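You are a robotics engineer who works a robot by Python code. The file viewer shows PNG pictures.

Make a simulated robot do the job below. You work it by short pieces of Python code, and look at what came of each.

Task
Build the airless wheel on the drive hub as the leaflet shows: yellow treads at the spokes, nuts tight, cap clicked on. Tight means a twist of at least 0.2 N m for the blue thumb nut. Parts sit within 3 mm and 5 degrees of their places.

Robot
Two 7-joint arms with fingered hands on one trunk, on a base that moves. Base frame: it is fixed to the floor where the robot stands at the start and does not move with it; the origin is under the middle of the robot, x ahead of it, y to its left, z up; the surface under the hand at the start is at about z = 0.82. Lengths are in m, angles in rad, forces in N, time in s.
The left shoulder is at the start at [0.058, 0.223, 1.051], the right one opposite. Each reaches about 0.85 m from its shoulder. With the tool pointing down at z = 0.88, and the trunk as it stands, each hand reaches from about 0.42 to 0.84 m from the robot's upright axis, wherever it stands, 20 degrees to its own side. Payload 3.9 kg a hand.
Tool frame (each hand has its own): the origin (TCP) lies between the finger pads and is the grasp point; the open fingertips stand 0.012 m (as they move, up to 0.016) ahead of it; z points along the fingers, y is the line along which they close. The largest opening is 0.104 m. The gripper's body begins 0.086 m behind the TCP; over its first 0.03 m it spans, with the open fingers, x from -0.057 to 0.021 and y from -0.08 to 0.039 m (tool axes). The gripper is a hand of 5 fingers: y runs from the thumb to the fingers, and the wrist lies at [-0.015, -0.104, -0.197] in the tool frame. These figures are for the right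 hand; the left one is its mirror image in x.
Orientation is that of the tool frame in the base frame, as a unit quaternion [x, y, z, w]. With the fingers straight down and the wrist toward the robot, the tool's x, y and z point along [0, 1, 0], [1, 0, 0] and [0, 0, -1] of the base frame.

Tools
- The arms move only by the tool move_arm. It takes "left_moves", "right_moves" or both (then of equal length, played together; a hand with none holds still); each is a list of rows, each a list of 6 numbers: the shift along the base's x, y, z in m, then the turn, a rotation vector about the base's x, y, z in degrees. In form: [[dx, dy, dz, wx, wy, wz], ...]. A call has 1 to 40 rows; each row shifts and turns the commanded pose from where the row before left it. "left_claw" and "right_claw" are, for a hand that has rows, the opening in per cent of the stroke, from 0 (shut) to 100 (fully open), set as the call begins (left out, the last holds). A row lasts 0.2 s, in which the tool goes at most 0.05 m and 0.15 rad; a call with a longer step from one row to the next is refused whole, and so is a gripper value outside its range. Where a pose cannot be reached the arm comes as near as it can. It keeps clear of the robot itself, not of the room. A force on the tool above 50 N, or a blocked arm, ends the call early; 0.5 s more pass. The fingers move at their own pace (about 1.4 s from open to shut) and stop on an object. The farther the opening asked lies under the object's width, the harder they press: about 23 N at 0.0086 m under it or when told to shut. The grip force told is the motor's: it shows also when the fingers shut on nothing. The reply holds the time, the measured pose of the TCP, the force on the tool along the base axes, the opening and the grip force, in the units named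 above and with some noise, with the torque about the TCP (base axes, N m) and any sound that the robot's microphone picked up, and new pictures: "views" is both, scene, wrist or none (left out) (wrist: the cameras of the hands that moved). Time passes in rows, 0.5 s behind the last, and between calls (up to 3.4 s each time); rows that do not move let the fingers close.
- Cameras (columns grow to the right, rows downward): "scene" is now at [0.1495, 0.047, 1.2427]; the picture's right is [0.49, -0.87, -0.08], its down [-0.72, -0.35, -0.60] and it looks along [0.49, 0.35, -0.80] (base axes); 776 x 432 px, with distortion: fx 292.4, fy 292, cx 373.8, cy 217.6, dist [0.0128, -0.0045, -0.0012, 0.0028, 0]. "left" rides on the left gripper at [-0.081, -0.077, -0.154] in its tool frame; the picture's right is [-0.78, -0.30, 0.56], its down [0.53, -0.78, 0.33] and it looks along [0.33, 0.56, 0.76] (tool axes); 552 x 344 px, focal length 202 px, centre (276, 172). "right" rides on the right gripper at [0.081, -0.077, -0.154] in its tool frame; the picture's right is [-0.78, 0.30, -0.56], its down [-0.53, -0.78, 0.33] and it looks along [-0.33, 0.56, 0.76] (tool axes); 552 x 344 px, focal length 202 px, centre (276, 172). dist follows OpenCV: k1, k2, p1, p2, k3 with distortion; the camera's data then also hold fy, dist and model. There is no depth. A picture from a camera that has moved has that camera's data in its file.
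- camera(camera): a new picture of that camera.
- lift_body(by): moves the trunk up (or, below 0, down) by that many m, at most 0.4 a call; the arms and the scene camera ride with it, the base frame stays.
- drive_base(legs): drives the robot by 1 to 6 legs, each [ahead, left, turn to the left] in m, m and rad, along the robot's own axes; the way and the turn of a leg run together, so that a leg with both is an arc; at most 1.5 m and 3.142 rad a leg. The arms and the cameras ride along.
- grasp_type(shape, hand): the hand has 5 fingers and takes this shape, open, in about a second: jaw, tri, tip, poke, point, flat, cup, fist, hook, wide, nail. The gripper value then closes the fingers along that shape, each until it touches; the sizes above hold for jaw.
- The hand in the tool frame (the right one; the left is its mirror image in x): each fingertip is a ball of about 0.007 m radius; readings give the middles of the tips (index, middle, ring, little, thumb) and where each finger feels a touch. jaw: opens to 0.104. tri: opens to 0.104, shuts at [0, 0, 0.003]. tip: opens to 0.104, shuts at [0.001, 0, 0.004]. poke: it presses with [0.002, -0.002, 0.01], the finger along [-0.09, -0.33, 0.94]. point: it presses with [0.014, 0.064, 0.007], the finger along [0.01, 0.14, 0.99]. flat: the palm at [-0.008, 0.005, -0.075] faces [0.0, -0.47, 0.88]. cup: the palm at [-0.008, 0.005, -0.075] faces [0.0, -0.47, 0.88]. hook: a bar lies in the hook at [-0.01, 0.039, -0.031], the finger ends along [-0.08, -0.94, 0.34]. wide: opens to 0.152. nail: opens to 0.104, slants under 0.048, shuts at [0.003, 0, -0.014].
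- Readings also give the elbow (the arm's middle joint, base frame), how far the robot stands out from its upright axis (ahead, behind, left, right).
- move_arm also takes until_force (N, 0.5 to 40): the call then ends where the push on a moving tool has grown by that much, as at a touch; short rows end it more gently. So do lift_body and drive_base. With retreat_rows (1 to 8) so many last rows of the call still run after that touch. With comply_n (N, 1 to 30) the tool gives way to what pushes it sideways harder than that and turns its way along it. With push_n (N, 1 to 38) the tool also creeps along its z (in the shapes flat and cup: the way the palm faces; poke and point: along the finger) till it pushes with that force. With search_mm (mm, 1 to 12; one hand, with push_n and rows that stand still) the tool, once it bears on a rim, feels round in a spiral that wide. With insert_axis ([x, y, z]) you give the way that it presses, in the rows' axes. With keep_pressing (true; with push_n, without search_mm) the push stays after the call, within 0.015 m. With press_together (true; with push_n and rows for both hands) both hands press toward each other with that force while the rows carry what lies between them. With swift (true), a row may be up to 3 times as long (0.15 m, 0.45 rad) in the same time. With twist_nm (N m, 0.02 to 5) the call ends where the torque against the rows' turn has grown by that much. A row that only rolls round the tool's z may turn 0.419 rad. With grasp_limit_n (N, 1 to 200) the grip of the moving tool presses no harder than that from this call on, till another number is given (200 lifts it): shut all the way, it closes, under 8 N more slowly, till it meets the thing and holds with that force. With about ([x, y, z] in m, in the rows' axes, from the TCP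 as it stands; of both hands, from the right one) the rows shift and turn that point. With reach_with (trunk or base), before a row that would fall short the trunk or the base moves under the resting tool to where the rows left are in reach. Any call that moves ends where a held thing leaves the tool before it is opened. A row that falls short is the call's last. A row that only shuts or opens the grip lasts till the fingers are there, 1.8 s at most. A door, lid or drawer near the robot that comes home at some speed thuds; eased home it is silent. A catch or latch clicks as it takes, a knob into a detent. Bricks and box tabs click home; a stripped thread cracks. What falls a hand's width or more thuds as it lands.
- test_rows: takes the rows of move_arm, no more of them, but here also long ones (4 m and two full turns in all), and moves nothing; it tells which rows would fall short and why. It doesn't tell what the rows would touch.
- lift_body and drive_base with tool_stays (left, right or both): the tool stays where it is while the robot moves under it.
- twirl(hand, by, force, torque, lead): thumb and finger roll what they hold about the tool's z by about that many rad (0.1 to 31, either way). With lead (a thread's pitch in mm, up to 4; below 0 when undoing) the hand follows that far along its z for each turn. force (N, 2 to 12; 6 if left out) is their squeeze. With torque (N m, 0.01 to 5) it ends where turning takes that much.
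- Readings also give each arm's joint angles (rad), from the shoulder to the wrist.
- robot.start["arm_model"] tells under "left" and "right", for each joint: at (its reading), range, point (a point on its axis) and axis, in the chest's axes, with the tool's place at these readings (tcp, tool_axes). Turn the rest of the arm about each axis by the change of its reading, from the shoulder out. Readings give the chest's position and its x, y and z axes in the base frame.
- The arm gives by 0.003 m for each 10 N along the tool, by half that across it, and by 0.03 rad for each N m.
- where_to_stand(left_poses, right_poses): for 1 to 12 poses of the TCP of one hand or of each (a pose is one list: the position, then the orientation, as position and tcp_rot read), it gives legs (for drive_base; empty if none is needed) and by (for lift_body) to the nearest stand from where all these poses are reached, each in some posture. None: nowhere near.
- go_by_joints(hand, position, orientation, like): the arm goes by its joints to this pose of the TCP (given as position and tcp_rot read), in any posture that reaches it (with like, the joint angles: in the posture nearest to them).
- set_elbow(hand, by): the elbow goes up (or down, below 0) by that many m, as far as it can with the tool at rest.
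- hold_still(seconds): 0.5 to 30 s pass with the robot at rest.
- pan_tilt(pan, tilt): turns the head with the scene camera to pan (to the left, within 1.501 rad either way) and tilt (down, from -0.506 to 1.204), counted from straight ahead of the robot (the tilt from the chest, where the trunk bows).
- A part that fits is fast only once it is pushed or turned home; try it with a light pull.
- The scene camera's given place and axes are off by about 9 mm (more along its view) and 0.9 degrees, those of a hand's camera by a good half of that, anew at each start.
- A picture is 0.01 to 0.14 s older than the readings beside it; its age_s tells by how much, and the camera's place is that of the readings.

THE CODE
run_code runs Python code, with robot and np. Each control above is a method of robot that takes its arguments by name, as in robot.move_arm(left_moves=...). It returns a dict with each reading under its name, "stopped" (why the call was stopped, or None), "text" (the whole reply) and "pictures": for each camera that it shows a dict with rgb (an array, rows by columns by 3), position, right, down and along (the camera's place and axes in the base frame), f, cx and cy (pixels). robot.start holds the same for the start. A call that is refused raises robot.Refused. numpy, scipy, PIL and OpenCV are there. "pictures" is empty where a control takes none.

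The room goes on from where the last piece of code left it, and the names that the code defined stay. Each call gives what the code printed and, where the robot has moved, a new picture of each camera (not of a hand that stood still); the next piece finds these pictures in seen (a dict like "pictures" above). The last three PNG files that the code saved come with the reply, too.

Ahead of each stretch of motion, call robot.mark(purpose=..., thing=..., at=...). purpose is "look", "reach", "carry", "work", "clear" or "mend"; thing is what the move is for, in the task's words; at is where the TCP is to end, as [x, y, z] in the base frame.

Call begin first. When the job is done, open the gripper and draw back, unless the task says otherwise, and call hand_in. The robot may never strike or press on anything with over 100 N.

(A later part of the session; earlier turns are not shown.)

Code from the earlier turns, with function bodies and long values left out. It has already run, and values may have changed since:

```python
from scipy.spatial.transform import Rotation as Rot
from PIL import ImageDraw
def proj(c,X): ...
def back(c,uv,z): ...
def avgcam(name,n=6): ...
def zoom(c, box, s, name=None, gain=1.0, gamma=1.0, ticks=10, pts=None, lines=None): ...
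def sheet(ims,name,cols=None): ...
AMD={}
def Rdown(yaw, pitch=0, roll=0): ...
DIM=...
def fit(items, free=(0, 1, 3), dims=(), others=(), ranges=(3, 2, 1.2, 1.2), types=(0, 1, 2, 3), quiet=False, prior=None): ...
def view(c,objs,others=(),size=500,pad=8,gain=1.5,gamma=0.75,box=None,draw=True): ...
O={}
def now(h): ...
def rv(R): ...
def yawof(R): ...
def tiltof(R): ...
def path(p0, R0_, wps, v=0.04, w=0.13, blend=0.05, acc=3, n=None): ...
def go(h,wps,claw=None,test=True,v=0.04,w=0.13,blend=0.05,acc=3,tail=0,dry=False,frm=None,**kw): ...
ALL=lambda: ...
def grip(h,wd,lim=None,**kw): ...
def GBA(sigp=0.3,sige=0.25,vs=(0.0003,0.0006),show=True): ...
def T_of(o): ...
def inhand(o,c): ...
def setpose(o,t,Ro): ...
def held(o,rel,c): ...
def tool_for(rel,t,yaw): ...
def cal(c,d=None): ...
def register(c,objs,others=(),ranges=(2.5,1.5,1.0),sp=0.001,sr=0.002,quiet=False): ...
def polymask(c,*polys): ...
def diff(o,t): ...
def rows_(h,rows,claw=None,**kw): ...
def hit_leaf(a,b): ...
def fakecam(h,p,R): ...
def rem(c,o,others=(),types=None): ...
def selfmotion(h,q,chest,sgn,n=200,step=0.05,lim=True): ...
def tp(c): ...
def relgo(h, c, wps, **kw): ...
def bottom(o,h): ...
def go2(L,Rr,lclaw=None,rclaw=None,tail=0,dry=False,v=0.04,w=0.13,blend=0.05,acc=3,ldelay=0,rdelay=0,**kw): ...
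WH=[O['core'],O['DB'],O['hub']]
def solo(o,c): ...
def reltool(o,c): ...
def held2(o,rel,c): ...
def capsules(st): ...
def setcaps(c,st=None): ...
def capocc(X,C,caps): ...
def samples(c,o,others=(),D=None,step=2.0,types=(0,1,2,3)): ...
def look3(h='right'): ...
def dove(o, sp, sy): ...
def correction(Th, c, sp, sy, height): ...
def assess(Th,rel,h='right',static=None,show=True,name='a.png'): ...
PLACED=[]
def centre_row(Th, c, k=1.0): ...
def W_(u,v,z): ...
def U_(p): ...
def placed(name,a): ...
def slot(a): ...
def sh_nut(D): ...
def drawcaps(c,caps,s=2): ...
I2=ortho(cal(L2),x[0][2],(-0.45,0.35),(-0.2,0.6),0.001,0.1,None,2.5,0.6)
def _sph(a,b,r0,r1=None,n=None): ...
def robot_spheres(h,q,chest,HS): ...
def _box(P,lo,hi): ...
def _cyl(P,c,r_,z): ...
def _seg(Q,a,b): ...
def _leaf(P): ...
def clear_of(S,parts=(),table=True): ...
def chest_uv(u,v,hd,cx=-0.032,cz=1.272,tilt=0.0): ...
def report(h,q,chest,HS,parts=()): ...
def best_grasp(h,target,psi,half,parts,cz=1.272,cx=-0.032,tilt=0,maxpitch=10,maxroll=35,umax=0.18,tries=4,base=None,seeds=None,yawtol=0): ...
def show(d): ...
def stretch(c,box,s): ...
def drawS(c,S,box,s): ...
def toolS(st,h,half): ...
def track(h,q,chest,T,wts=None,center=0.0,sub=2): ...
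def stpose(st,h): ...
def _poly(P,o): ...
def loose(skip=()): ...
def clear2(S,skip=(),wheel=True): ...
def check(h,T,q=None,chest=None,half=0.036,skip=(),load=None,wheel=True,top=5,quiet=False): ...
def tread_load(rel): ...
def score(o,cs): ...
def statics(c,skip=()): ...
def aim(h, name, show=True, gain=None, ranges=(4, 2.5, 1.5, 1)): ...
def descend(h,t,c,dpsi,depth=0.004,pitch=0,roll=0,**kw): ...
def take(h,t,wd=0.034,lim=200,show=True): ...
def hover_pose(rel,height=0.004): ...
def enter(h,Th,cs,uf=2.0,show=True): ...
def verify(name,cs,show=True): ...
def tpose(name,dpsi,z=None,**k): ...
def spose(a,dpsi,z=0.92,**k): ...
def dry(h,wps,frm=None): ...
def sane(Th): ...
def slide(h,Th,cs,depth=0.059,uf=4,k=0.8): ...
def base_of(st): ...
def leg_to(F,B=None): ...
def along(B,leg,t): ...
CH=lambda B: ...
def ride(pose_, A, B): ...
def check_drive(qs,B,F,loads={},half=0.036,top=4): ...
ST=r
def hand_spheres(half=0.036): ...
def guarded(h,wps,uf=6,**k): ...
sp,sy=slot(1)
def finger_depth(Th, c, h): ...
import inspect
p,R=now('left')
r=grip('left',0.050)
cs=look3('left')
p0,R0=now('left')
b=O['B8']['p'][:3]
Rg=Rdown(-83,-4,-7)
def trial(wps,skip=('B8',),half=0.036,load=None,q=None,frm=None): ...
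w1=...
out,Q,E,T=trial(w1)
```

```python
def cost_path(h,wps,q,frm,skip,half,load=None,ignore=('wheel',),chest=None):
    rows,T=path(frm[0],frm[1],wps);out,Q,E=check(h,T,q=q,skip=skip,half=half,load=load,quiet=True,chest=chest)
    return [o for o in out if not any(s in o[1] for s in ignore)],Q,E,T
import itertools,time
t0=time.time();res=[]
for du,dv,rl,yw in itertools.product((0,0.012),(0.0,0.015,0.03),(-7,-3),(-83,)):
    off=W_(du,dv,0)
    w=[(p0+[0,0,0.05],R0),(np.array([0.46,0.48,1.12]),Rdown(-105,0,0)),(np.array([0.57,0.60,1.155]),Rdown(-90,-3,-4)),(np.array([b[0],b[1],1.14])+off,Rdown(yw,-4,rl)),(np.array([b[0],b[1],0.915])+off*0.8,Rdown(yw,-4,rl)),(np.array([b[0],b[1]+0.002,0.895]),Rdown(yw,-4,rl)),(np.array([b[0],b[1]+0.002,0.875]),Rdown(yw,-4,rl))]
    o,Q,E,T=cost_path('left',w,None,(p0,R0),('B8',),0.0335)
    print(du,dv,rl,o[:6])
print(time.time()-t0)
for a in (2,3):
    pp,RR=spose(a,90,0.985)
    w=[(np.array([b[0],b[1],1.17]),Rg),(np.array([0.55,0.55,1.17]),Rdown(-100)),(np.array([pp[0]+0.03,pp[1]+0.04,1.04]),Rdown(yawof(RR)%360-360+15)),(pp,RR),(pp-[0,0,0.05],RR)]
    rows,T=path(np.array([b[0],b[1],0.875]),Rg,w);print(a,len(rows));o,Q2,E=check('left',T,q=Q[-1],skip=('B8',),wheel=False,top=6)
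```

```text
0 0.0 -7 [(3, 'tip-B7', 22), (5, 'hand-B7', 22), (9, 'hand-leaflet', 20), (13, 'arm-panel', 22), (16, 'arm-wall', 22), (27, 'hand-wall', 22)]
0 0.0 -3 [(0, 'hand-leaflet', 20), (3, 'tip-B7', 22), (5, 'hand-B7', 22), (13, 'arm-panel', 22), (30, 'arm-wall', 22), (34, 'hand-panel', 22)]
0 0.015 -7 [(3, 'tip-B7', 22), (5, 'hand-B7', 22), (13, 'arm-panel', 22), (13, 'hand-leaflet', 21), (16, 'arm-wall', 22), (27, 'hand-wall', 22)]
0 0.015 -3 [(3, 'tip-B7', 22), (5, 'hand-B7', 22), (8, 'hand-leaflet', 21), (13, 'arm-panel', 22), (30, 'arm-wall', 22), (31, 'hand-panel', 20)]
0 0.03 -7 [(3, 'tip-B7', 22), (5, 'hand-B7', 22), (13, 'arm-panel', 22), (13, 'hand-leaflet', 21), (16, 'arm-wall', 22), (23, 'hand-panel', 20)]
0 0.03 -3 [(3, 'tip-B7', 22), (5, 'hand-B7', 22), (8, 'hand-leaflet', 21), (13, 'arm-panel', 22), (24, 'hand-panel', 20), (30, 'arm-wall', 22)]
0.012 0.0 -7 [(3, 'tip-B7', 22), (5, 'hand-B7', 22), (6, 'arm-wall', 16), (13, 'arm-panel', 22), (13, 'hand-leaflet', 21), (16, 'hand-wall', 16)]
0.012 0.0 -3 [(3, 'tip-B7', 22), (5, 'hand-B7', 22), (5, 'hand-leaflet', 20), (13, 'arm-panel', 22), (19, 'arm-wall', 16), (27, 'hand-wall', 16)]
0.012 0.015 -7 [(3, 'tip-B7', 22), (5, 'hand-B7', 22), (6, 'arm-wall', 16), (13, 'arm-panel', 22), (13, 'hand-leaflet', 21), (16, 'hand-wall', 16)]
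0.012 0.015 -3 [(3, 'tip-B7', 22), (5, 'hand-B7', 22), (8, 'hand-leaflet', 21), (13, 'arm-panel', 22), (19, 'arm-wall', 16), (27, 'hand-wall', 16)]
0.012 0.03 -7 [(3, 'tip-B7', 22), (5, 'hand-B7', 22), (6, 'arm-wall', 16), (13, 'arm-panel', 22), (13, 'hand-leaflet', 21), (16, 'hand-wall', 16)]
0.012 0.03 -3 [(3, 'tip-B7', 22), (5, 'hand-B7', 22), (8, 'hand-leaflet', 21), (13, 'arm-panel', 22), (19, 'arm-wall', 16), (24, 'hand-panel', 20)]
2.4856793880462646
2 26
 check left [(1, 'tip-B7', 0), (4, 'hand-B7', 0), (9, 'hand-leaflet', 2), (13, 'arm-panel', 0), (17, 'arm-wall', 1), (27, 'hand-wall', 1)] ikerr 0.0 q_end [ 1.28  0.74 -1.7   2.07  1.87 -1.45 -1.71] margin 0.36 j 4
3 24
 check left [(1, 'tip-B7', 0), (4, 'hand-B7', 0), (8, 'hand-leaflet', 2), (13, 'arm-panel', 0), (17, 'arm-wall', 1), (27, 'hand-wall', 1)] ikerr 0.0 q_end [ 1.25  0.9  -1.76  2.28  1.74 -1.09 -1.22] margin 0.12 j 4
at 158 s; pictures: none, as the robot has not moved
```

```python
off=W_(0,0.015,0);Rg=Rdown(-83,-4,-7)
w=[(p0+[0,0,0.055],R0),(np.array([0.46,0.48,1.12]),Rdown(-105,0,0)),(np.array([0.57,0.60,1.16]),Rdown(-90,-3,-4)),(np.array([b[0],b[1],1.14])+off,Rg),(np.array([b[0],b[1],0.99])+off,Rg)]
o,Q,E,T=cost_path('left',w,None,(p0,R0),('B8',),0.0335);print(o[:6])
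robot.mark(purpose='reach',thing='black tread',at=[float(x) for x in (b[0],b[1],0.875)])
r=go('left',w,claw=0.053)
print('predicted q',np.round(Q[-1],2),'elbow',r['left_elbow'])
```

```text
[(17, 'arm-wall', 19), (27, 'hand-wall', 19), (55, 'tip-leaflet', 12), (69, 'hand-leaflet', 19), (75, 'hand-panel', 19), (78, 'tip-panel', 17)]
t 162.6 stopped None base [0.098, 0.3044, -0.288] chest [0.0716, 0.313, 1.2725]
left p [0.6653, 0.6214, 0.986] F [-0.5, -0.6, 0.6] M [-0.03, 0.0, 0.03] w 0.0553 gf 0.1 q [1.587, 1.124, -1.913, 1.044, 2.351, -1.285, -1.405]
   left joints allow a turn about the tool's z of : [0.873, -4.189]
  at [0.6664 0.6199 0.9874] err mm [-0.5 -0.3 -2.6] rot err [ 0.36  0.53 -0.43] rows 19
predicted q [ 1.5   1.14 -1.75  1.05  2.27 -1.31 -1.37] elbow [0.406, 0.7444, 1.2685]
at 163 s; pictures: scene, left
```

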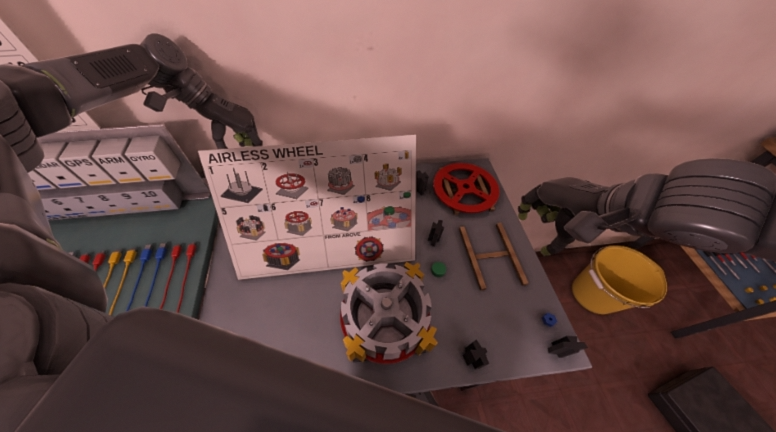

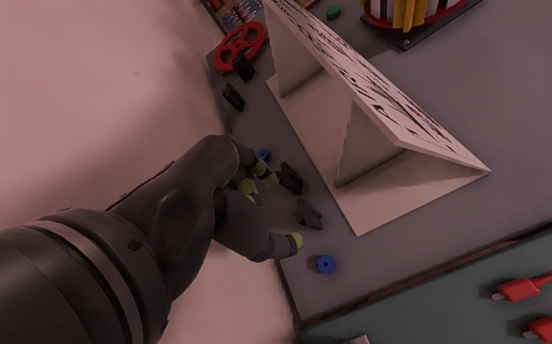

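```python
c=setcaps(avgcam('left',5));cB=c
cc=cal(c)
ts={}
for n in ('B8','B7','N4','N3'):
    t=dict(O[n]);t['p']=O[n]['p'].copy();ts[n]=t
for n in ts:
    fit([(ts[n],[c])],(0,1,3) if n[0]=='B' else (0,1),ranges=(5,3,1.5,1),others=[ts[k] for k in ts if k!=n],prior=[.006,.006,.0004,.15,1,1]);print(n,diff(ts[n],O[n]['p']))
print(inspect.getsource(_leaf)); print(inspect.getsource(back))
pts=[W_(0.660,0.558,1.083),W_(0.512,0.558,0.82),W_(0.660,0.137,1.083),W_(0.836,0.63,0.82),W_(0.851,0.63,0.82)]
print(proj(cc,np.array(pts)))
I=view(c,list(ts.values()),size=900,gain=3.0,box=(230,110,430,310))
I2=zoom(c,(200,0,552,344),2.2,proj(cc,np.array(pts)),2.0,0.75,20)
sheet([I,I2],'a.png')
```

```text
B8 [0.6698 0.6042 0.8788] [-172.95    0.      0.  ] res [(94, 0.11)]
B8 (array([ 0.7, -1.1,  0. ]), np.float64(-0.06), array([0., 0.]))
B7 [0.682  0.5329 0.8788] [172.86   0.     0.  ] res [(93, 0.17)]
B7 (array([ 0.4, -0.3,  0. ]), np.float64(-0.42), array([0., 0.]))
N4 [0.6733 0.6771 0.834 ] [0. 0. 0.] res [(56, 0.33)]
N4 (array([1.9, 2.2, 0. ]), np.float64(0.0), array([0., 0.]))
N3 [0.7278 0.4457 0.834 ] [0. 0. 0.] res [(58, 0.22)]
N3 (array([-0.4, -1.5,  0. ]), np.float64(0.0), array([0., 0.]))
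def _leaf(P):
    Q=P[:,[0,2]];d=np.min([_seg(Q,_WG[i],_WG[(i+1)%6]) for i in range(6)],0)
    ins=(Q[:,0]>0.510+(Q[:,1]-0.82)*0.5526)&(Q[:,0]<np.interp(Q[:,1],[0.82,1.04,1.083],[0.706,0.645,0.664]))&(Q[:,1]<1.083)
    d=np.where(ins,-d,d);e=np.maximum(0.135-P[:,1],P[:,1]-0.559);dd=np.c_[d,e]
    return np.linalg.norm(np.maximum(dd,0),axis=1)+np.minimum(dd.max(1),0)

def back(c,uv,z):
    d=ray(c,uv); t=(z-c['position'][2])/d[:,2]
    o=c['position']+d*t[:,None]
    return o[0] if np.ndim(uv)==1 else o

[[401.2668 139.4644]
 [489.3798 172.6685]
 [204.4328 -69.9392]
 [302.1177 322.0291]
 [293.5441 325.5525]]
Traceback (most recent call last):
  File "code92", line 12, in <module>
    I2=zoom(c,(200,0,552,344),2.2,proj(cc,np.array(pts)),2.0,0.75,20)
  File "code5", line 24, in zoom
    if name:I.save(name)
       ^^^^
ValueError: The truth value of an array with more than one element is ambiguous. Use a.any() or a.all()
at 163 s; pictures: none, as the robot has not moved
```

```python
I2=zoom(c,(200,0,552,344),2.2,None,2.0,0.75,20);d=ImageDraw.Draw(I2)
pts+= [W_(0.706,0.558,0.82),W_(0.706,0.137,0.82)]
for u in proj(cc,np.array(pts)):
    x,y_=(u[0]-200)*2.2,u[1]*2.2;d.ellipse([x-3,y_-3,x+3,y_+3],outline=(0,255,0))
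sheet([I,I2],'a.png')
print([np.round(U_(back(cc,np.array(u,float),0.823)),3) for u in ((358,236),(266,79),(338,187))])
```

```text
[array([0.701, 0.558, 0.823]), array([0.7  , 0.136, 0.823]), array([0.688, 0.476, 0.823])]
at 163 s; pictures: a.png
```

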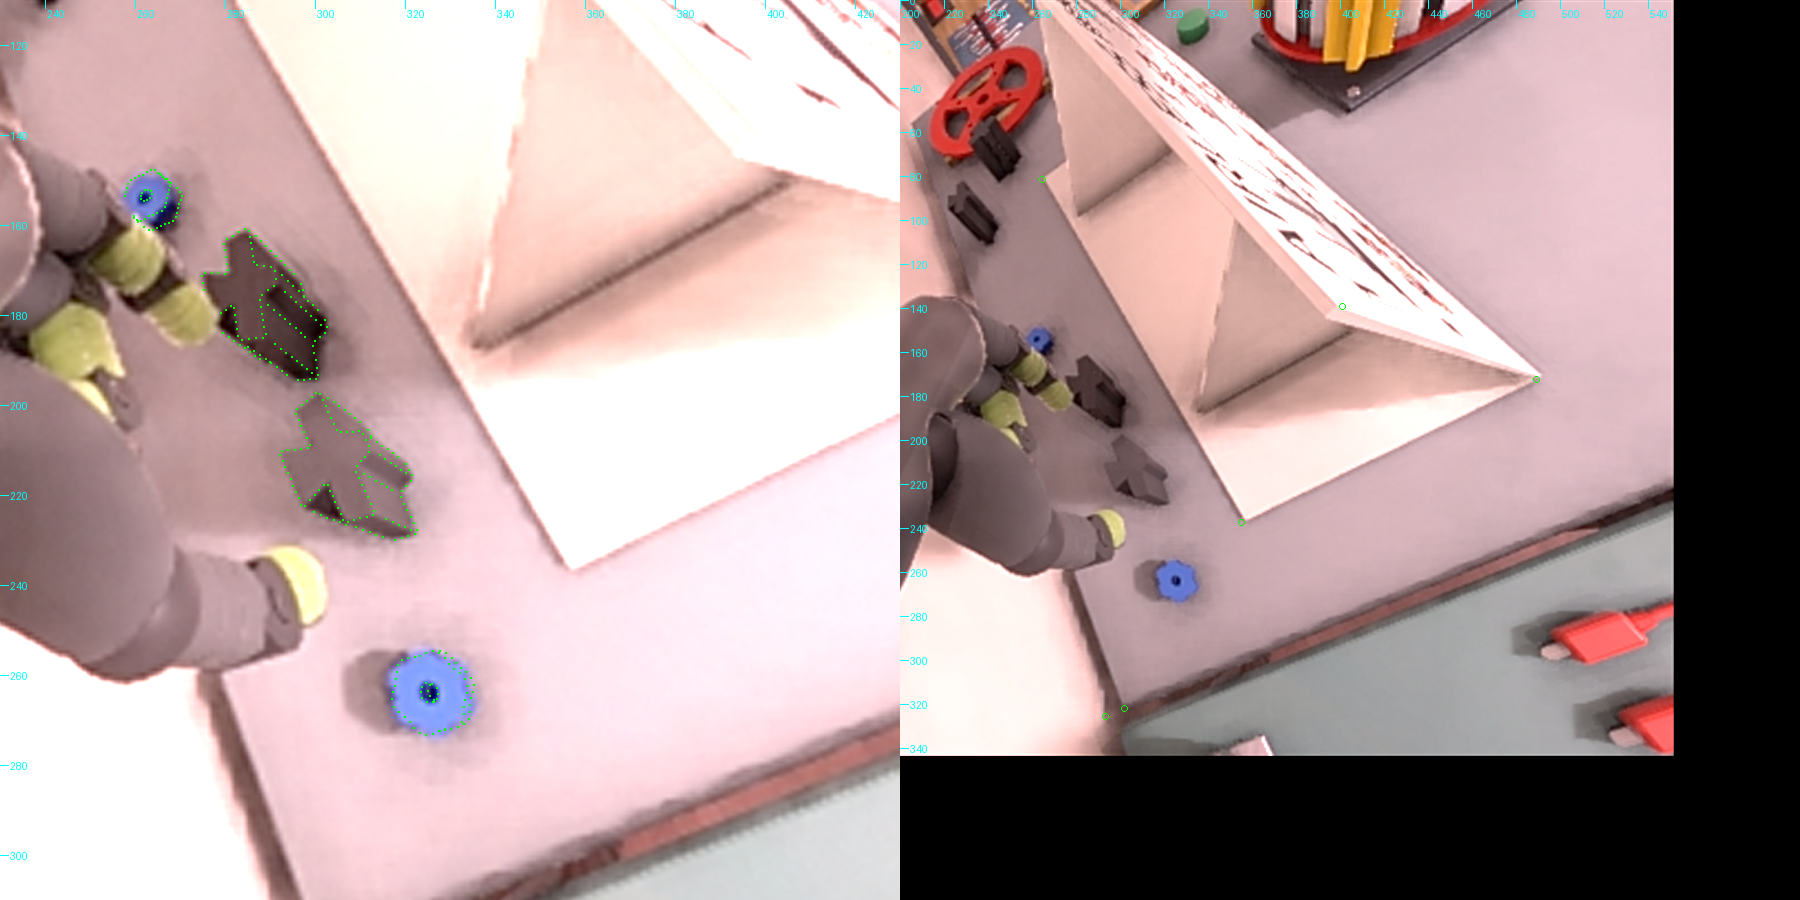

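```python
for n in ts:O[n]['p'][:]=ts[n]['p']
b=O['B8']['p'][:3];Rg=Rdown(np.degrees(O['B8']['p'][3])+90,-4,-7)
w=[(np.array([b[0],b[1],0.925])+off*0.9,Rg),(np.array([b[0],b[1]+0.003,0.90]),Rg)]
o,Q,E,T=cost_path('left',w+[(np.array([b[0],b[1]+0.002,0.875]),Rg)],None,now('left'),('B8',),0.035);print(o[:6])
r=go('left',w,v=0.02,blend=0.015,acc=2,tail=1)
t,c=aim('left','B8')
```

```text
[(1, 'tip-B7', 5), (4, 'hand-B7', 5), (13, 'hand-leaflet', 3), (14, 'arm-panel', 5), (15, 'arm-wall', 1), (26, 'hand-wall', 1)]
t 164.8 stopped None base [0.098, 0.3044, -0.288] chest [0.0719, 0.311, 1.2682]
left p [0.6701, 0.6071, 0.8999] F [0.4, 0.9, 0.0] M [-0.02, 0.01, 0.0] w 0.0553 gf 0.1 q [1.407, 1.023, -1.943, 0.932, 2.466, -1.14, -1.536]
   left joints allow a turn about the tool's z of : [0.524, -0.698]
  at [0.6679 0.6058 0.8997] err mm [-1.9 -1.4 -0.3] rot err [0.41 0.19 0.08] rows 7
B8 [0.6674 0.6038 0.8778] [-173.34    0.      0.  ] res [(122, 0.18)]
  seen minus map (array([-2.3, -0.3, -1. ]), np.float64(-0.39)) in tool [ 2.   3.5 21.6]
at 165 s; pictures: scene, left, a.png
```

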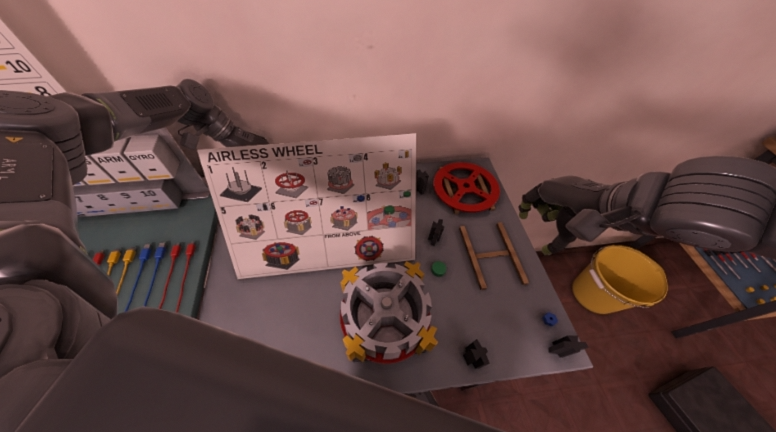

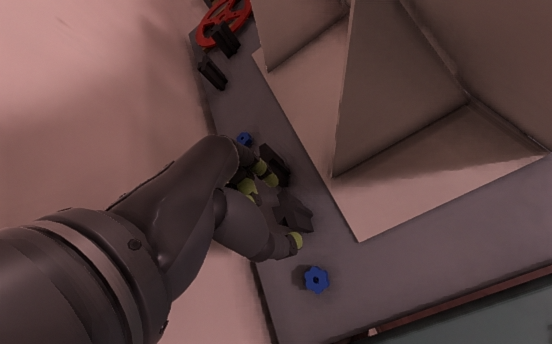

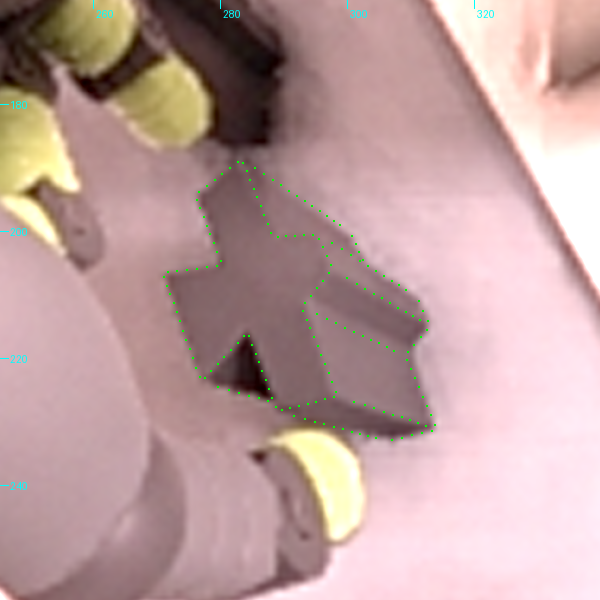

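```python
t2=dict(t);t2['p']=t['p'].copy();t2['p'][1]+=0.0012
r=descend('left',t2,c,90,pitch=-4,roll=-7,until_force=4)
if r['stopped'] is None: Th,relT=take('left',t)
```

```text
t 166.2 stopped None base [0.098, 0.3044, -0.288] chest [0.072, 0.3109, 1.2682]
left p [0.6696, 0.6038, 0.8749] F [0.4, -0.3, 0.2] M [0.0, 0.02, 0.01] w 0.0553 gf 0.1 q [1.326, 0.988, -1.908, 0.873, 2.496, -1.119, -1.592]
   left joints allow a turn about the tool's z of : [0.349, -0.698]
  at [0.67   0.6035 0.8761] err mm [ 2.6 -1.6  2.3] rot err [-0.24 -0.36  0.45] rows 4
  before closing, part in tool [-0.5 -0.1 -2.4]
t 167.6 stopped None base [0.098, 0.3044, -0.288] chest [0.0719, 0.3109, 1.2682]
left p [0.6695, 0.604, 0.875] F [0.0, 1.1, 0.6] M [-0.02, -0.02, -0.03] w 0.0361 gf 9.3 q [1.328, 0.99, -1.908, 0.873, 2.496, -1.119, -1.593]
   left_mean force : [0.01, -0.14, -0.08]
   left_touch : [[0.0001, 0.0225, 0.0035], None, None, None, [-0.0013, -0.0211, 0.0029]]
   right_mean force : [-0.06, -0.12, 0.0]
   left joints allow a turn about the tool's z of : [0.349, -0.698]
[[ 0.0011  0.026   0.0036]
 [ 0.0094 -0.0042 -0.0523]
 [ 0.0001 -0.026   0.0032]]
Th [0.6697 0.6025 0.8788] [-172.27    1.1     0.48] res [(128, 0.17)]
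  moved by (array([-0.1, -1. ,  0.3]), np.float64(1.11), array([1.1 , 0.48]))
at 168 s; pictures: scene, left, a.png
```

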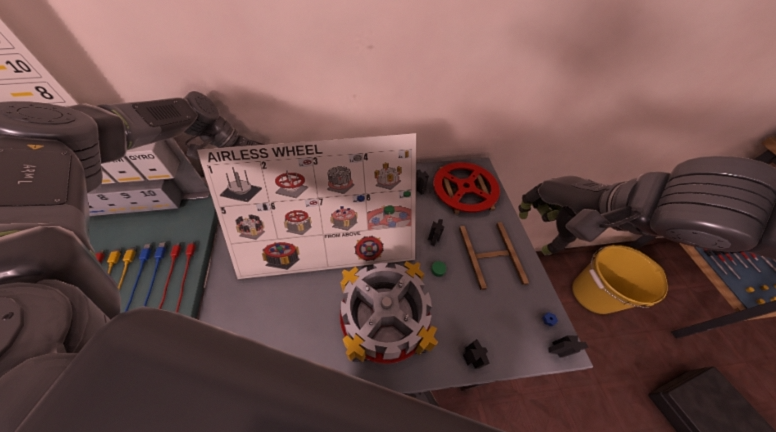

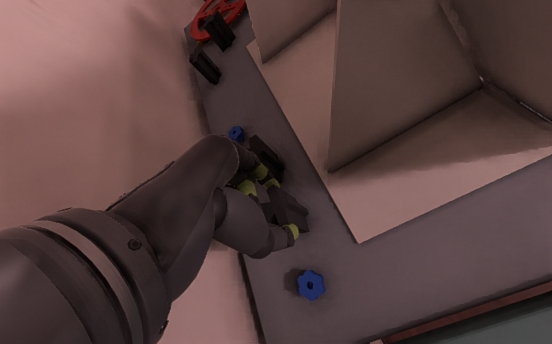

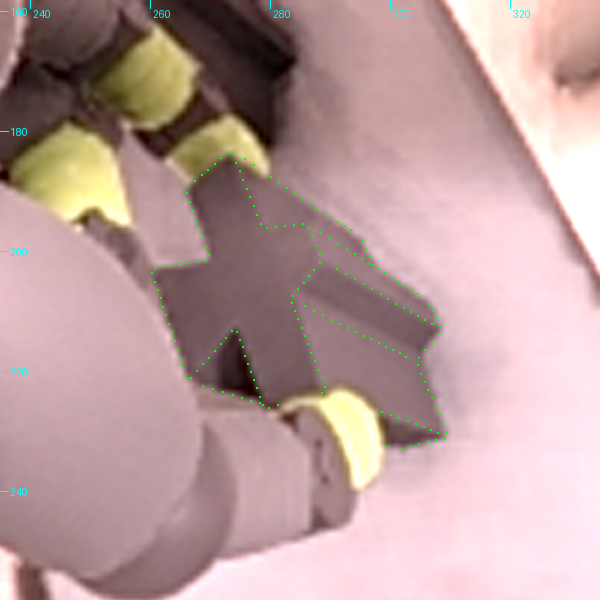

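```python
p0,R0=now('left');LD=tread_load(relT)
def carry_back(a):
    global sp,sy
    sp,sy=slot(a);pt,Rt=hover_pose(relT)
    mid=Rot.from_rotvec(rv(Rt@R0.T)*0.25).as_matrix()@R0;mid2=Rot.from_rotvec(rv(Rt@R0.T)*0.85).as_matrix()@R0
    return [(p0+[0,0,0.012],R0),(p0+[0,0,0.05]+off,R0),(np.array([p0[0],p0[1],1.16])+off,R0),(np.array([0.55,0.59,1.175]),mid),(pt+[0.025,0.035,0.05],mid2),(pt,Rt)]
for a in (3,2):
    w=carry_back(a);o,Q,E,T=cost_path('left',w,None,(p0,R0),('B8',),0.026,load=LD,ignore=());print(a,len(T),o[:8],np.round(Q[-1],2),E.max())
    o,Q,E,T=cost_path('left',w+[(w[-1][0]-[0,0,0.045],w[-1][1])],None,(p0,R0),('B8',),0.026,load=LD,ignore=());print('   in',np.round(Q[-1],2),E.max())
    go('left',w,dry=True)
```

```text
3 23 [(-18, 'load-wheel', 22), (6, 'tip-B7', 0), (7, 'hand-B7', 0), (11, 'hand-leaflet', 1), (16, 'arm-panel', 0), (18, 'arm-wall', 1), (23, 'load-leaflet', 0), (25, 'load-B7', 0)] [ 1.48  0.82 -1.81  2.32  1.91 -1.15 -1.08] 9.198750401116945e-07
   in [ 1.39  0.8  -1.87  2.26  1.79 -1.1  -1.12] 9.481277174999967e-07
22 every row is in reach
left fingertips at the last pose, as now bent (base frame): [[0.283, 0.361, 0.977], [0.314, 0.358, 1.034], [0.323, 0.343, 1.04], [0.327, 0.332, 1.044], [0.331, 0.381, 0.98]]
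2 25 [(-18, 'load-wheel', 24), (6, 'tip-B7', 0), (7, 'hand-B7', 0), (11, 'hand-leaflet', 1), (16, 'arm-panel', 0), (18, 'arm-wall', 1), (23, 'load-leaflet', 0), (25, 'load-B7', 0)] [ 1.48  0.68 -1.76  2.13  1.98 -1.49 -1.56] 8.402660340807632e-07
   in [ 1.39  0.66 -1.82  2.08  1.88 -1.44 -1.6 ] 8.559311705663611e-07
24 every row is in reach
left fingertips at the last pose, as now bent (base frame): [[0.328, 0.379, 0.977], [0.354, 0.361, 1.034], [0.354, 0.344, 1.04], [0.352, 0.333, 1.044], [0.38, 0.372, 0.98]]
at 168 s; pictures: scene
```

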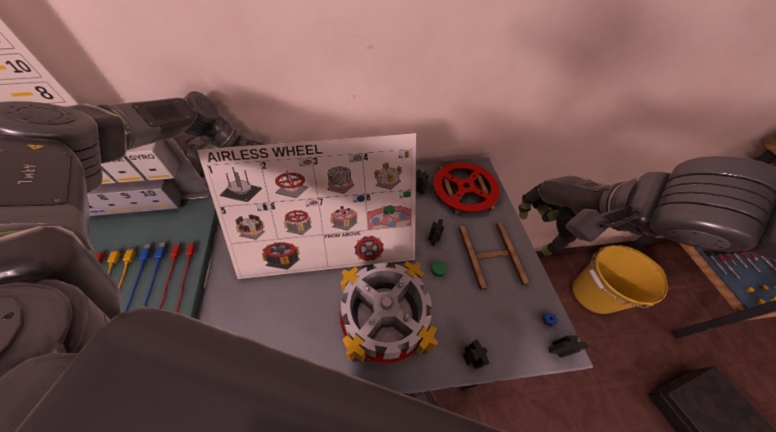

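```python
w=carry_back(3)
robot.mark(purpose='carry',thing='black tread',at=[float(x) for x in w[-1][0]-[0,0,0.045]])
r=go('left',w,tail=1,blend=0.04)
Th,cs=assess(Th,relT,'left');print(sane(Th))
```

```text
t 173.4 stopped None base [0.098, 0.3044, -0.288] chest [0.0701, 0.3113, 1.2681]
left p [0.3071, 0.3711, 0.9817] F [0.1, 0.7, -1.0] M [0.0, 0.0, -0.01] w 0.037 gf 9.9 q [1.613, 0.789, -1.963, 2.316, 1.96, -1.056, -1.134]
   left_touch : [[-0.001, 0.022, 0.0041], None, None, None, [-0.0018, -0.0222, 0.0026]]
   left joints allow a turn about the tool's z of : [2.793, -0.524]
  at [0.3071 0.3705 0.9831] err mm [-1.   2.1 -1.6] rot err [-0.23  0.17 -0.33] rows 23
own (array([2.05, 0.81, 2.45]), array([-0.52, -1.09, -1.07]))
Th [0.3055 0.3687 0.9859] [111.64   1.22  -0.09] res [(131, 0.16)]
all ['left'] (array([1.99, 0.85, 2.29]), array([-0.55, -1.1 , -1.07]))
True
at 173 s; pictures: scene, left, a.png
```

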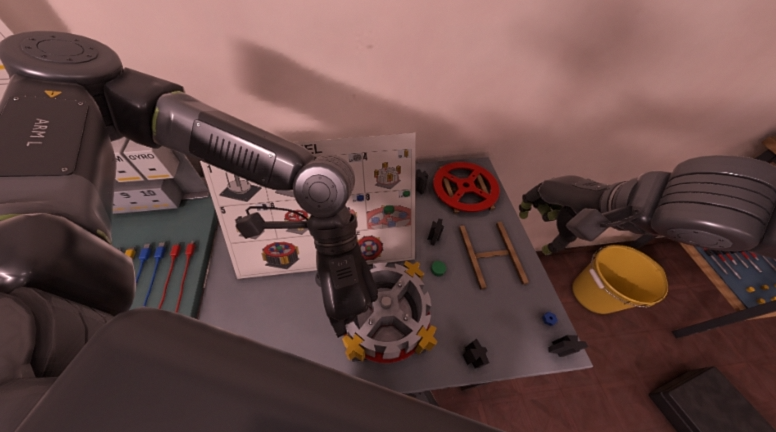

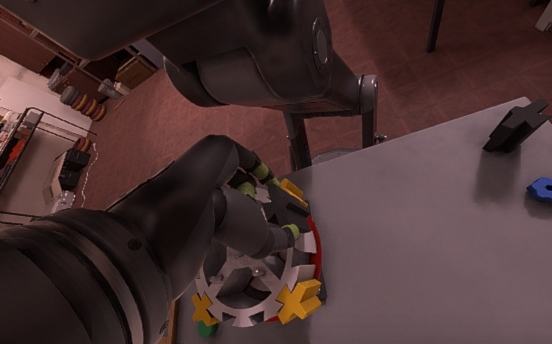

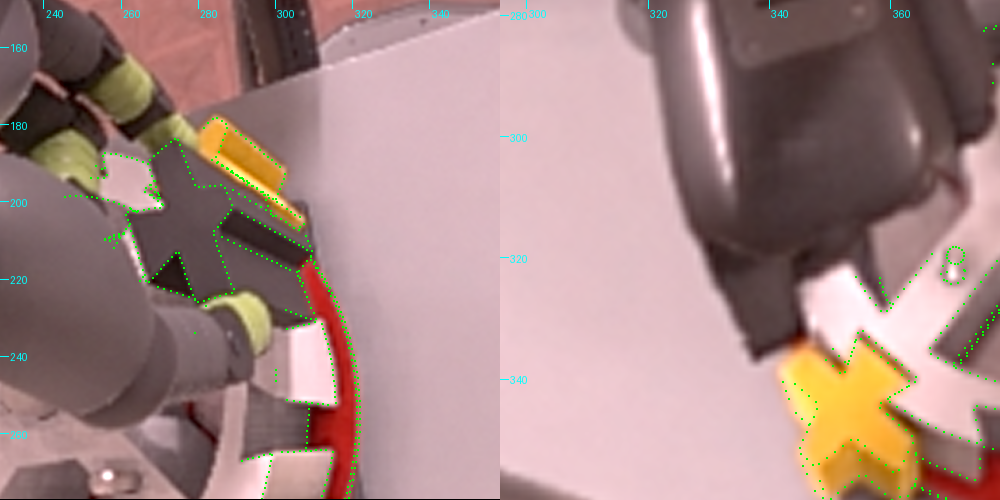

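```python
Th,cs=enter('left',Th,cs)
print('finger depth',finger_depth(Th,cs[0],'left'))
```

```text
row [ 0.0015 -0.0003 -0.0003 -1.2242  0.0804  1.0709]
t 175.5 stopped stopped in row 8 (left hand): the force on the tool changed by as much as was asked; the commanded pose now lies on the row's line, as far along as the tool got base [0.098, 0.3044, -0.288] chest [0.0701, 0.3112, 1.2681]
left p [0.3089, 0.3709, 0.9771] F [-0.4, -0.2, 2.2] M [0.01, 0.0, -0.01] w 0.0381 gf 10.6 q [1.597, 0.81, -1.965, 2.316, 1.944, -1.04, -1.143]
   left_touch : [[-0.0009, 0.0216, 0.0041], None, None, None, [-0.0021, -0.0217, 0.0033]]
   left joints allow a turn about the tool's z of : [2.793, -0.524]
   stopped in row 8 (left hand) : the force on the tool changed by as much as was asked; the commanded pose now lies on the row's line, as far along as the tool got
  at [0.3094 0.3696 0.9798] yaw -157.09 tilt [5.79 0.29]
own (array([ 0.09, -0.71, -0.85]), array([0.29, 0.76, 0.15]))
Th [0.3076 0.3697 0.9826] [112.97  -0.86  -0.11] res [(130, 0.17)]
all ['left'] (array([ 0.09, -0.85, -0.68]), array([0.23, 0.84, 0.26]))
finger depth 0.01462348340618385
at 176 s; pictures: scene, left, a.png
```

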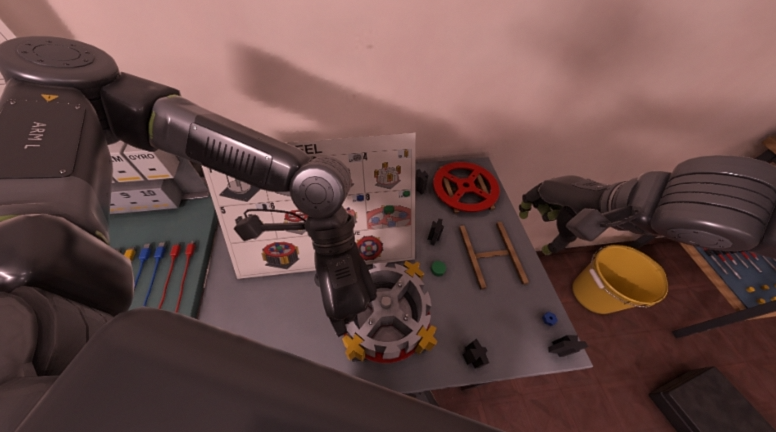

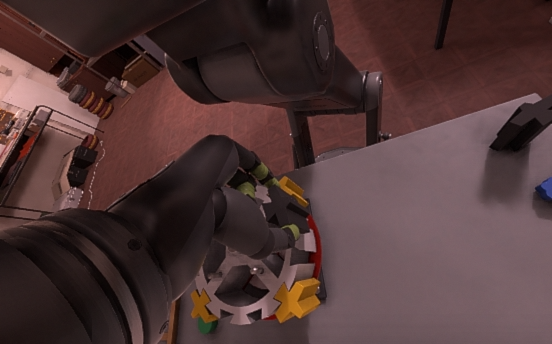

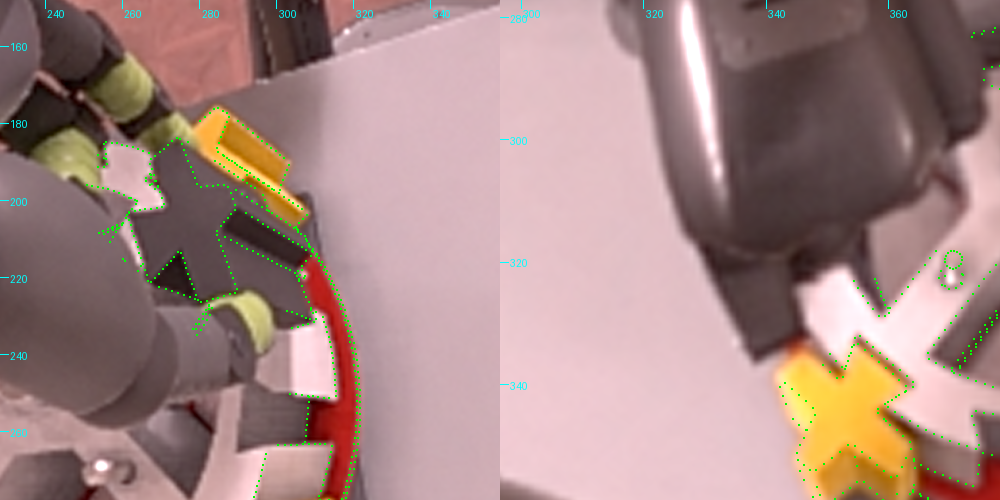

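```python
Th,cs=enter('left',Th,cs)
```

```text
 row [-0.0006 -0.0012  0.0026  0.8594  0.1106 -0.2552]
t 177.8 stopped None base [0.098, 0.3044, -0.288] chest [0.0699, 0.3112, 1.2681]
left p [0.3083, 0.3698, 0.9693] F [0.5, 0.1, 0.2] M [0.04, 0.01, 0.05] w 0.0378 gf 10.6 q [1.578, 0.792, -1.974, 2.3, 1.927, -1.037, -1.136]
   left_touch : [[-0.0011, 0.0226, 0.0044], None, None, None, [-0.0011, -0.0213, 0.0034]]
   left joints allow a turn about the tool's z of : [2.793, -0.698]
  at [0.3082 0.3702 0.971 ] yaw -157.18 tilt [6.44 0.4 ]
own (array([-0.04,  0.02, -8.98]), array([0.13, 0.58, 0.14]))
Th [0.3069 0.369  0.9744] [112.81  -0.75  -0.07] res [(134, 0.16)]
all ['left'] (array([-0.12,  0.07, -8.84]), array([0.23, 0.71, 0.09]))
at 178 s; pictures: scene, left, a.png
```

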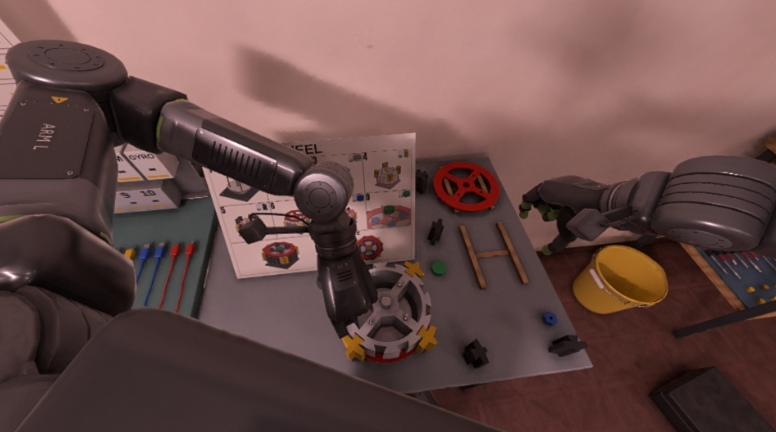

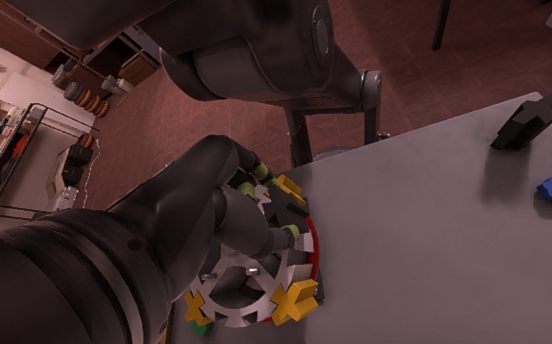

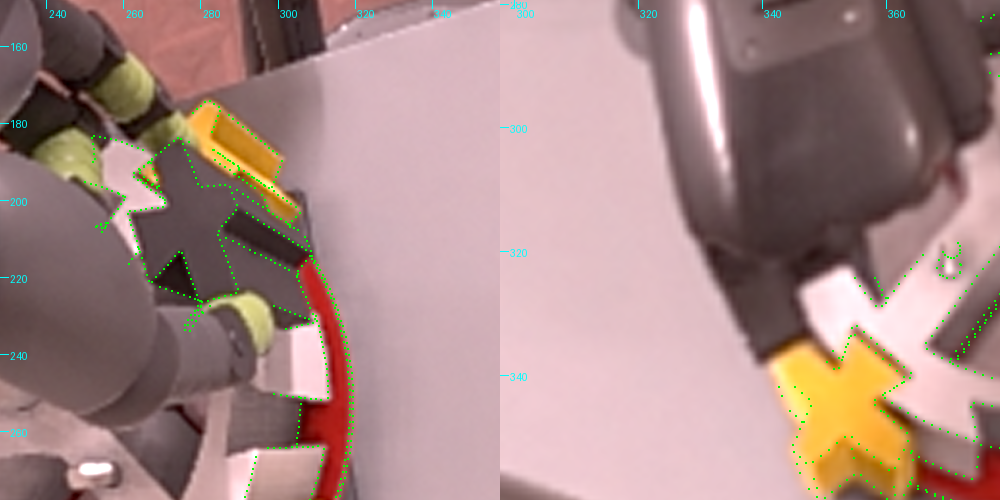

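```python
def finish(h,name,a,Th,cs,wd=0.053):
    fd=finger_depth(Th,cs[0],h);r,left=slide(h,Th,cs,depth=DIM['tH']-fd-0.002)
    if left>0.012:print('NOT DEEP');return None
    p,R=now(h);robot.mark(purpose='clear',thing='black tread',at=[float(x) for x in p+[0,0,0.04]])
    r=grip(h,wd);print([k+':'+str(r[k]) for k in r if 'sound' in k or 'heard' in k]);placed(name,a);cs=look3(h);verify(name,cs)
    sheet([view(c,[O[name],O['core']],WH+PLACED,size=520,gain=2.2,draw=False) for c in cs[:2]],'a.png');return cs
cs=finish('left','B8',3,Th,cs)
```

```text
t 180.0 stopped None base [0.098, 0.3044, -0.288] chest [0.0702, 0.3109, 1.2681]
left p [0.3073, 0.3695, 0.9368] F [0.4, -0.9, 0.9] M [-0.01, 0.01, -0.04] w 0.0332 gf 1.8 q [1.503, 0.773, -2.011, 2.257, 1.848, -0.998, -1.155]
   left_touch : [[-0.0011, 0.0223, 0.0042], None, None, None, [0.0001, -0.0208, 0.003]]
   left joints allow a turn about the tool's z of : [2.793, -0.698]
  at [0.307  0.3687 0.9396] yaw -157.12 tilt [6.5  0.48]
 sank 31.4 of 33.1
t 181.7 stopped None base [0.098, 0.3044, -0.288] chest [0.07, 0.3112, 1.2681]
left p [0.3071, 0.3694, 0.9377] F [-0.2, 0.3, 0.1] M [-0.02, -0.01, 0.01] w 0.0551 gf 0.1 q [1.503, 0.775, -2.011, 2.257, 1.848, -1.0, -1.157]
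   left_mean force : [0.44, -0.24, 0.97]
   right_mean force : [-0.05, -0.14, 0.13]
   left joints allow a turn about the tool's z of : [2.793, -0.698]
[[-0.0001  0.0362  0.0037]
 [ 0.0086 -0.0042 -0.0473]
 [-0.0001 -0.0343  0.0028]]
[]
B8 slot 3 radial, along, top over core (mm) [ 0.1 -0.1  0. ] yaw -0.8 ['left']
at 182 s; pictures: scene, left, a.png
```

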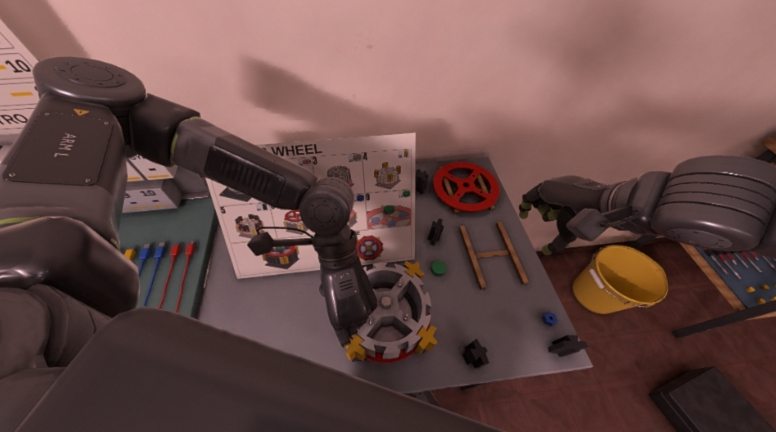

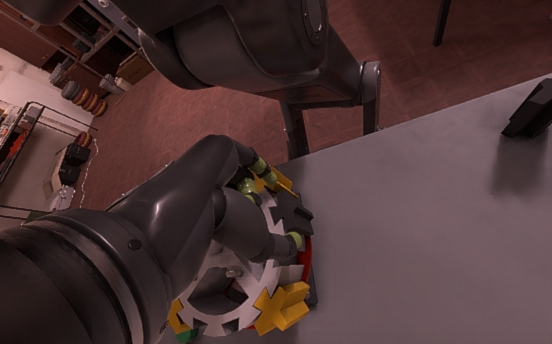

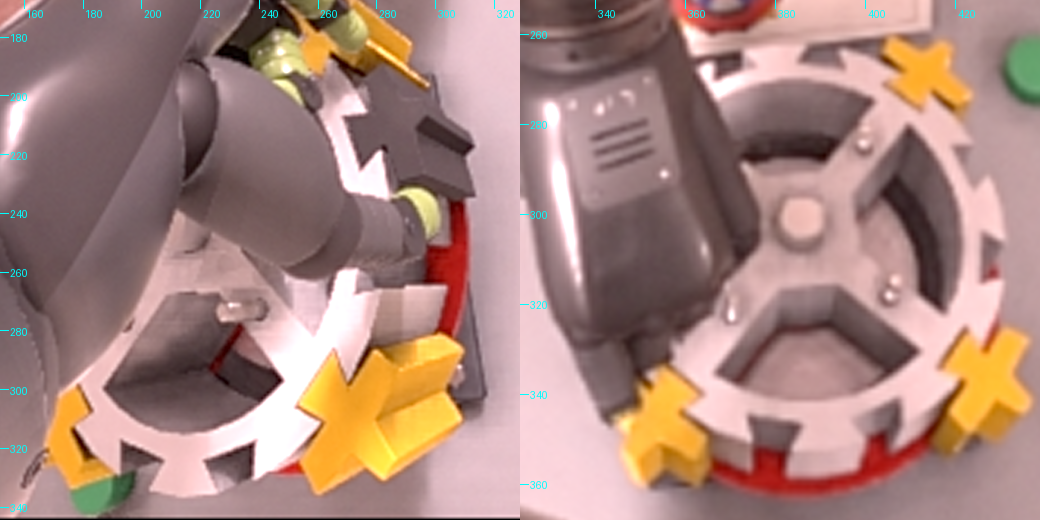

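```python
p0,R0=now('left');b=O['B7']['p'][:3];ps=np.degrees(O['B7']['p'][3])+90-360
res=[]
def wB7(pi,rl,du,dv,ztop=1.16):
    Rg=Rdown(ps,pi,rl);off=W_(du,dv,0)
    return [(p0+[0,0,0.05],R0),(np.array([0.42,0.46,1.12]),Rdown(-135,0,0)),(np.array([0.57,0.58,ztop+0.01]),Rdown(-108,pi,rl)),(np.array([b[0],b[1],ztop-0.01])+off,Rg),(np.array([b[0],b[1],0.93])+off,Rg),(np.array([b[0],b[1],0.90]),Rg),(np.array([b[0],b[1],0.875]),Rg)]
for pi,rl,du,dv in itertools.product((-6,-3,0),(-2,1,4),(0,0.008),(0,0.03)):
    o,Q,E,T=cost_path('left',wB7(pi,rl,du,dv),None,(p0,R0),('B7',),0.035);res.append((o[0][0],(pi,rl,du,dv),o[:4],round(E.max()*1000,1),np.round(Q[-1],2)))
for x in sorted(res,key=lambda x:-x[0])[:10]:print(x[1:])
```

```text
((-6, -2, 0, 0), [(10, 'arm-leaflet', 24), (10, 'hand-leaflet', 22), (12, 'arm-wall', 24), (24, 'hand-wall', 24)], np.float64(0.0), array([ 1.22,  0.88, -1.6 ,  0.91,  2.17, -1.18, -1.59]))
((-6, -2, 0, 0.03), [(9, 'hand-leaflet', 22), (11, 'arm-leaflet', 24), (12, 'arm-wall', 24), (24, 'hand-wall', 24)], np.float64(0.0), array([ 1.23,  0.88, -1.61,  0.91,  2.17, -1.18, -1.59]))
((-3, -2, 0, 0), [(8, 'arm-leaflet', 24), (9, 'arm-wall', 24), (11, 'hand-leaflet', 22), (21, 'hand-wall', 24)], np.float64(0.0), array([ 1.21,  0.87, -1.59,  0.87,  2.23, -1.2 , -1.64]))
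((-3, -2, 0, 0.03), [(8, 'arm-leaflet', 24), (9, 'arm-wall', 24), (11, 'hand-leaflet', 22), (21, 'hand-wall', 24)], np.float64(0.0), array([ 1.21,  0.87, -1.6 ,  0.87,  2.23, -1.2 , -1.65]))
((-3, 1, 0.008, 0), [(6, 'hand-leaflet', 22), (7, 'arm-leaflet', 24), (11, 'arm-wall', 21), (22, 'hand-wall', 18)], np.float64(0.0), array([ 1.2 ,  0.92, -1.59,  0.95,  2.22, -1.13, -1.65]))
((0, -2, 0, 0.03), [(6, 'arm-leaflet', 24), (6, 'arm-wall', 24), (13, 'hand-leaflet', 22), (19, 'hand-wall', 24)], np.float64(0.0), array([ 1.19,  0.87, -1.58,  0.83,  2.29, -1.22, -1.7 ]))
((0, 1, 0.008, 0), [(6, 'arm-leaflet', 24), (8, 'arm-wall', 21), (8, 'hand-leaflet', 22), (20, 'hand-wall', 18)], np.float64(0.0), array([ 1.18,  0.91, -1.57,  0.91,  2.28, -1.16, -1.71]))
((0, 1, 0.008, 0.03), [(6, 'arm-leaflet', 24), (7, 'hand-leaflet', 22), (8, 'arm-wall', 20), (20, 'hand-wall', 17)], np.float64(0.0), array([ 1.19,  0.91, -1.58,  0.91,  2.28, -1.15, -1.71]))
((0, -2, 0, 0), [(5, 'arm-leaflet', 24), (6, 'arm-wall', 24), (13, 'hand-leaflet', 22), (19, 'hand-wall', 24)], np.float64(0.0), array([ 1.19,  0.87, -1.57,  0.83,  2.28, -1.23, -1.7 ]))
((0, 1, 0, 0.03), [(5, 'hand-leaflet', 22), (6, 'arm-leaflet', 24), (16, 'arm-wall', 24), (28, 'hand-wall', 24)], np.float64(0.0), array([ 1.19,  0.91, -1.59,  0.91,  2.29, -1.15, -1.71]))
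at 182 s; pictures: none, as the robot has not moved
```

```python
src=inspect.getsource(check).replace('center=0.02','center=CENTER');CENTER=0.0;exec(src)
res=[]
for pi,rl,du,dv in itertools.product((-8,-5,-2),(-3,-1,1,3),(0,0.006),(0,)):
    o,Q,E,T=cost_path('left',wB7(pi,rl,du,dv),None,(p0,R0),('B7',),0.035);res.append((o[0][0],(pi,rl,du,dv),o[:4],round(E.max()*1000,1),np.round(Q[-1],2)))
for x in sorted(res,key=lambda x:-x[0])[:8]:print(x[1:])
```

```text
((-8, -3, 0, 0), [(11, 'arm-wall', 24), (11, 'hand-leaflet', 23), (22, 'arm-leaflet', 24), (22, 'hand-wall', 24)], np.float64(0.0), array([ 1.33,  0.85, -1.82,  0.91,  2.28, -1.14, -1.59]))
((-2, -1, 0, 0), [(9, 'hand-leaflet', 22), (12, 'arm-wall', 24), (15, 'arm-leaflet', 24), (23, 'hand-wall', 24)], np.float64(0.0), array([ 1.3 ,  0.88, -1.8 ,  0.88,  2.4 , -1.14, -1.71]))
((-5, -3, 0, 0), [(8, 'arm-wall', 24), (13, 'hand-leaflet', 22), (18, 'arm-leaflet', 24), (20, 'hand-wall', 24)], np.float64(0.0), array([ 1.31,  0.85, -1.8 ,  0.87,  2.34, -1.16, -1.65]))
((-5, -1, 0.006, 0), [(8, 'arm-wall', 21), (10, 'hand-leaflet', 22), (17, 'arm-leaflet', 24), (20, 'hand-wall', 18)], np.float64(0.0), array([ 1.31,  0.88, -1.8 ,  0.92,  2.33, -1.11, -1.65]))
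((-8, -1, 0.006, 0), [(7, 'hand-leaflet', 23), (11, 'arm-wall', 21), (20, 'arm-leaflet', 24), (23, 'hand-wall', 18)], np.float64(0.0), array([ 1.33,  0.88, -1.81,  0.96,  2.26, -1.09, -1.59]))
((-5, -1, 0, 0), [(7, 'hand-leaflet', 22), (14, 'arm-wall', 24), (17, 'arm-leaflet', 24), (26, 'hand-wall', 24)], np.float64(0.0), array([ 1.31,  0.88, -1.81,  0.92,  2.33, -1.11, -1.65]))
((-8, -1, 0, 0), [(6, 'hand-leaflet', 22), (17, 'arm-wall', 24), (20, 'arm-leaflet', 24), (29, 'hand-wall', 24)], np.float64(0.0), array([ 1.33,  0.88, -1.82,  0.96,  2.26, -1.09, -1.59]))
((-2, -1, 0.006, 0), [(6, 'arm-wall', 21), (11, 'hand-leaflet', 22), (15, 'arm-leaflet', 24), (17, 'hand-wall', 18)], np.float64(0.0), array([ 1.3 ,  0.88, -1.79,  0.88,  2.4 , -1.14, -1.71]))
at 182 s; pictures: none, as the robot has not moved
```

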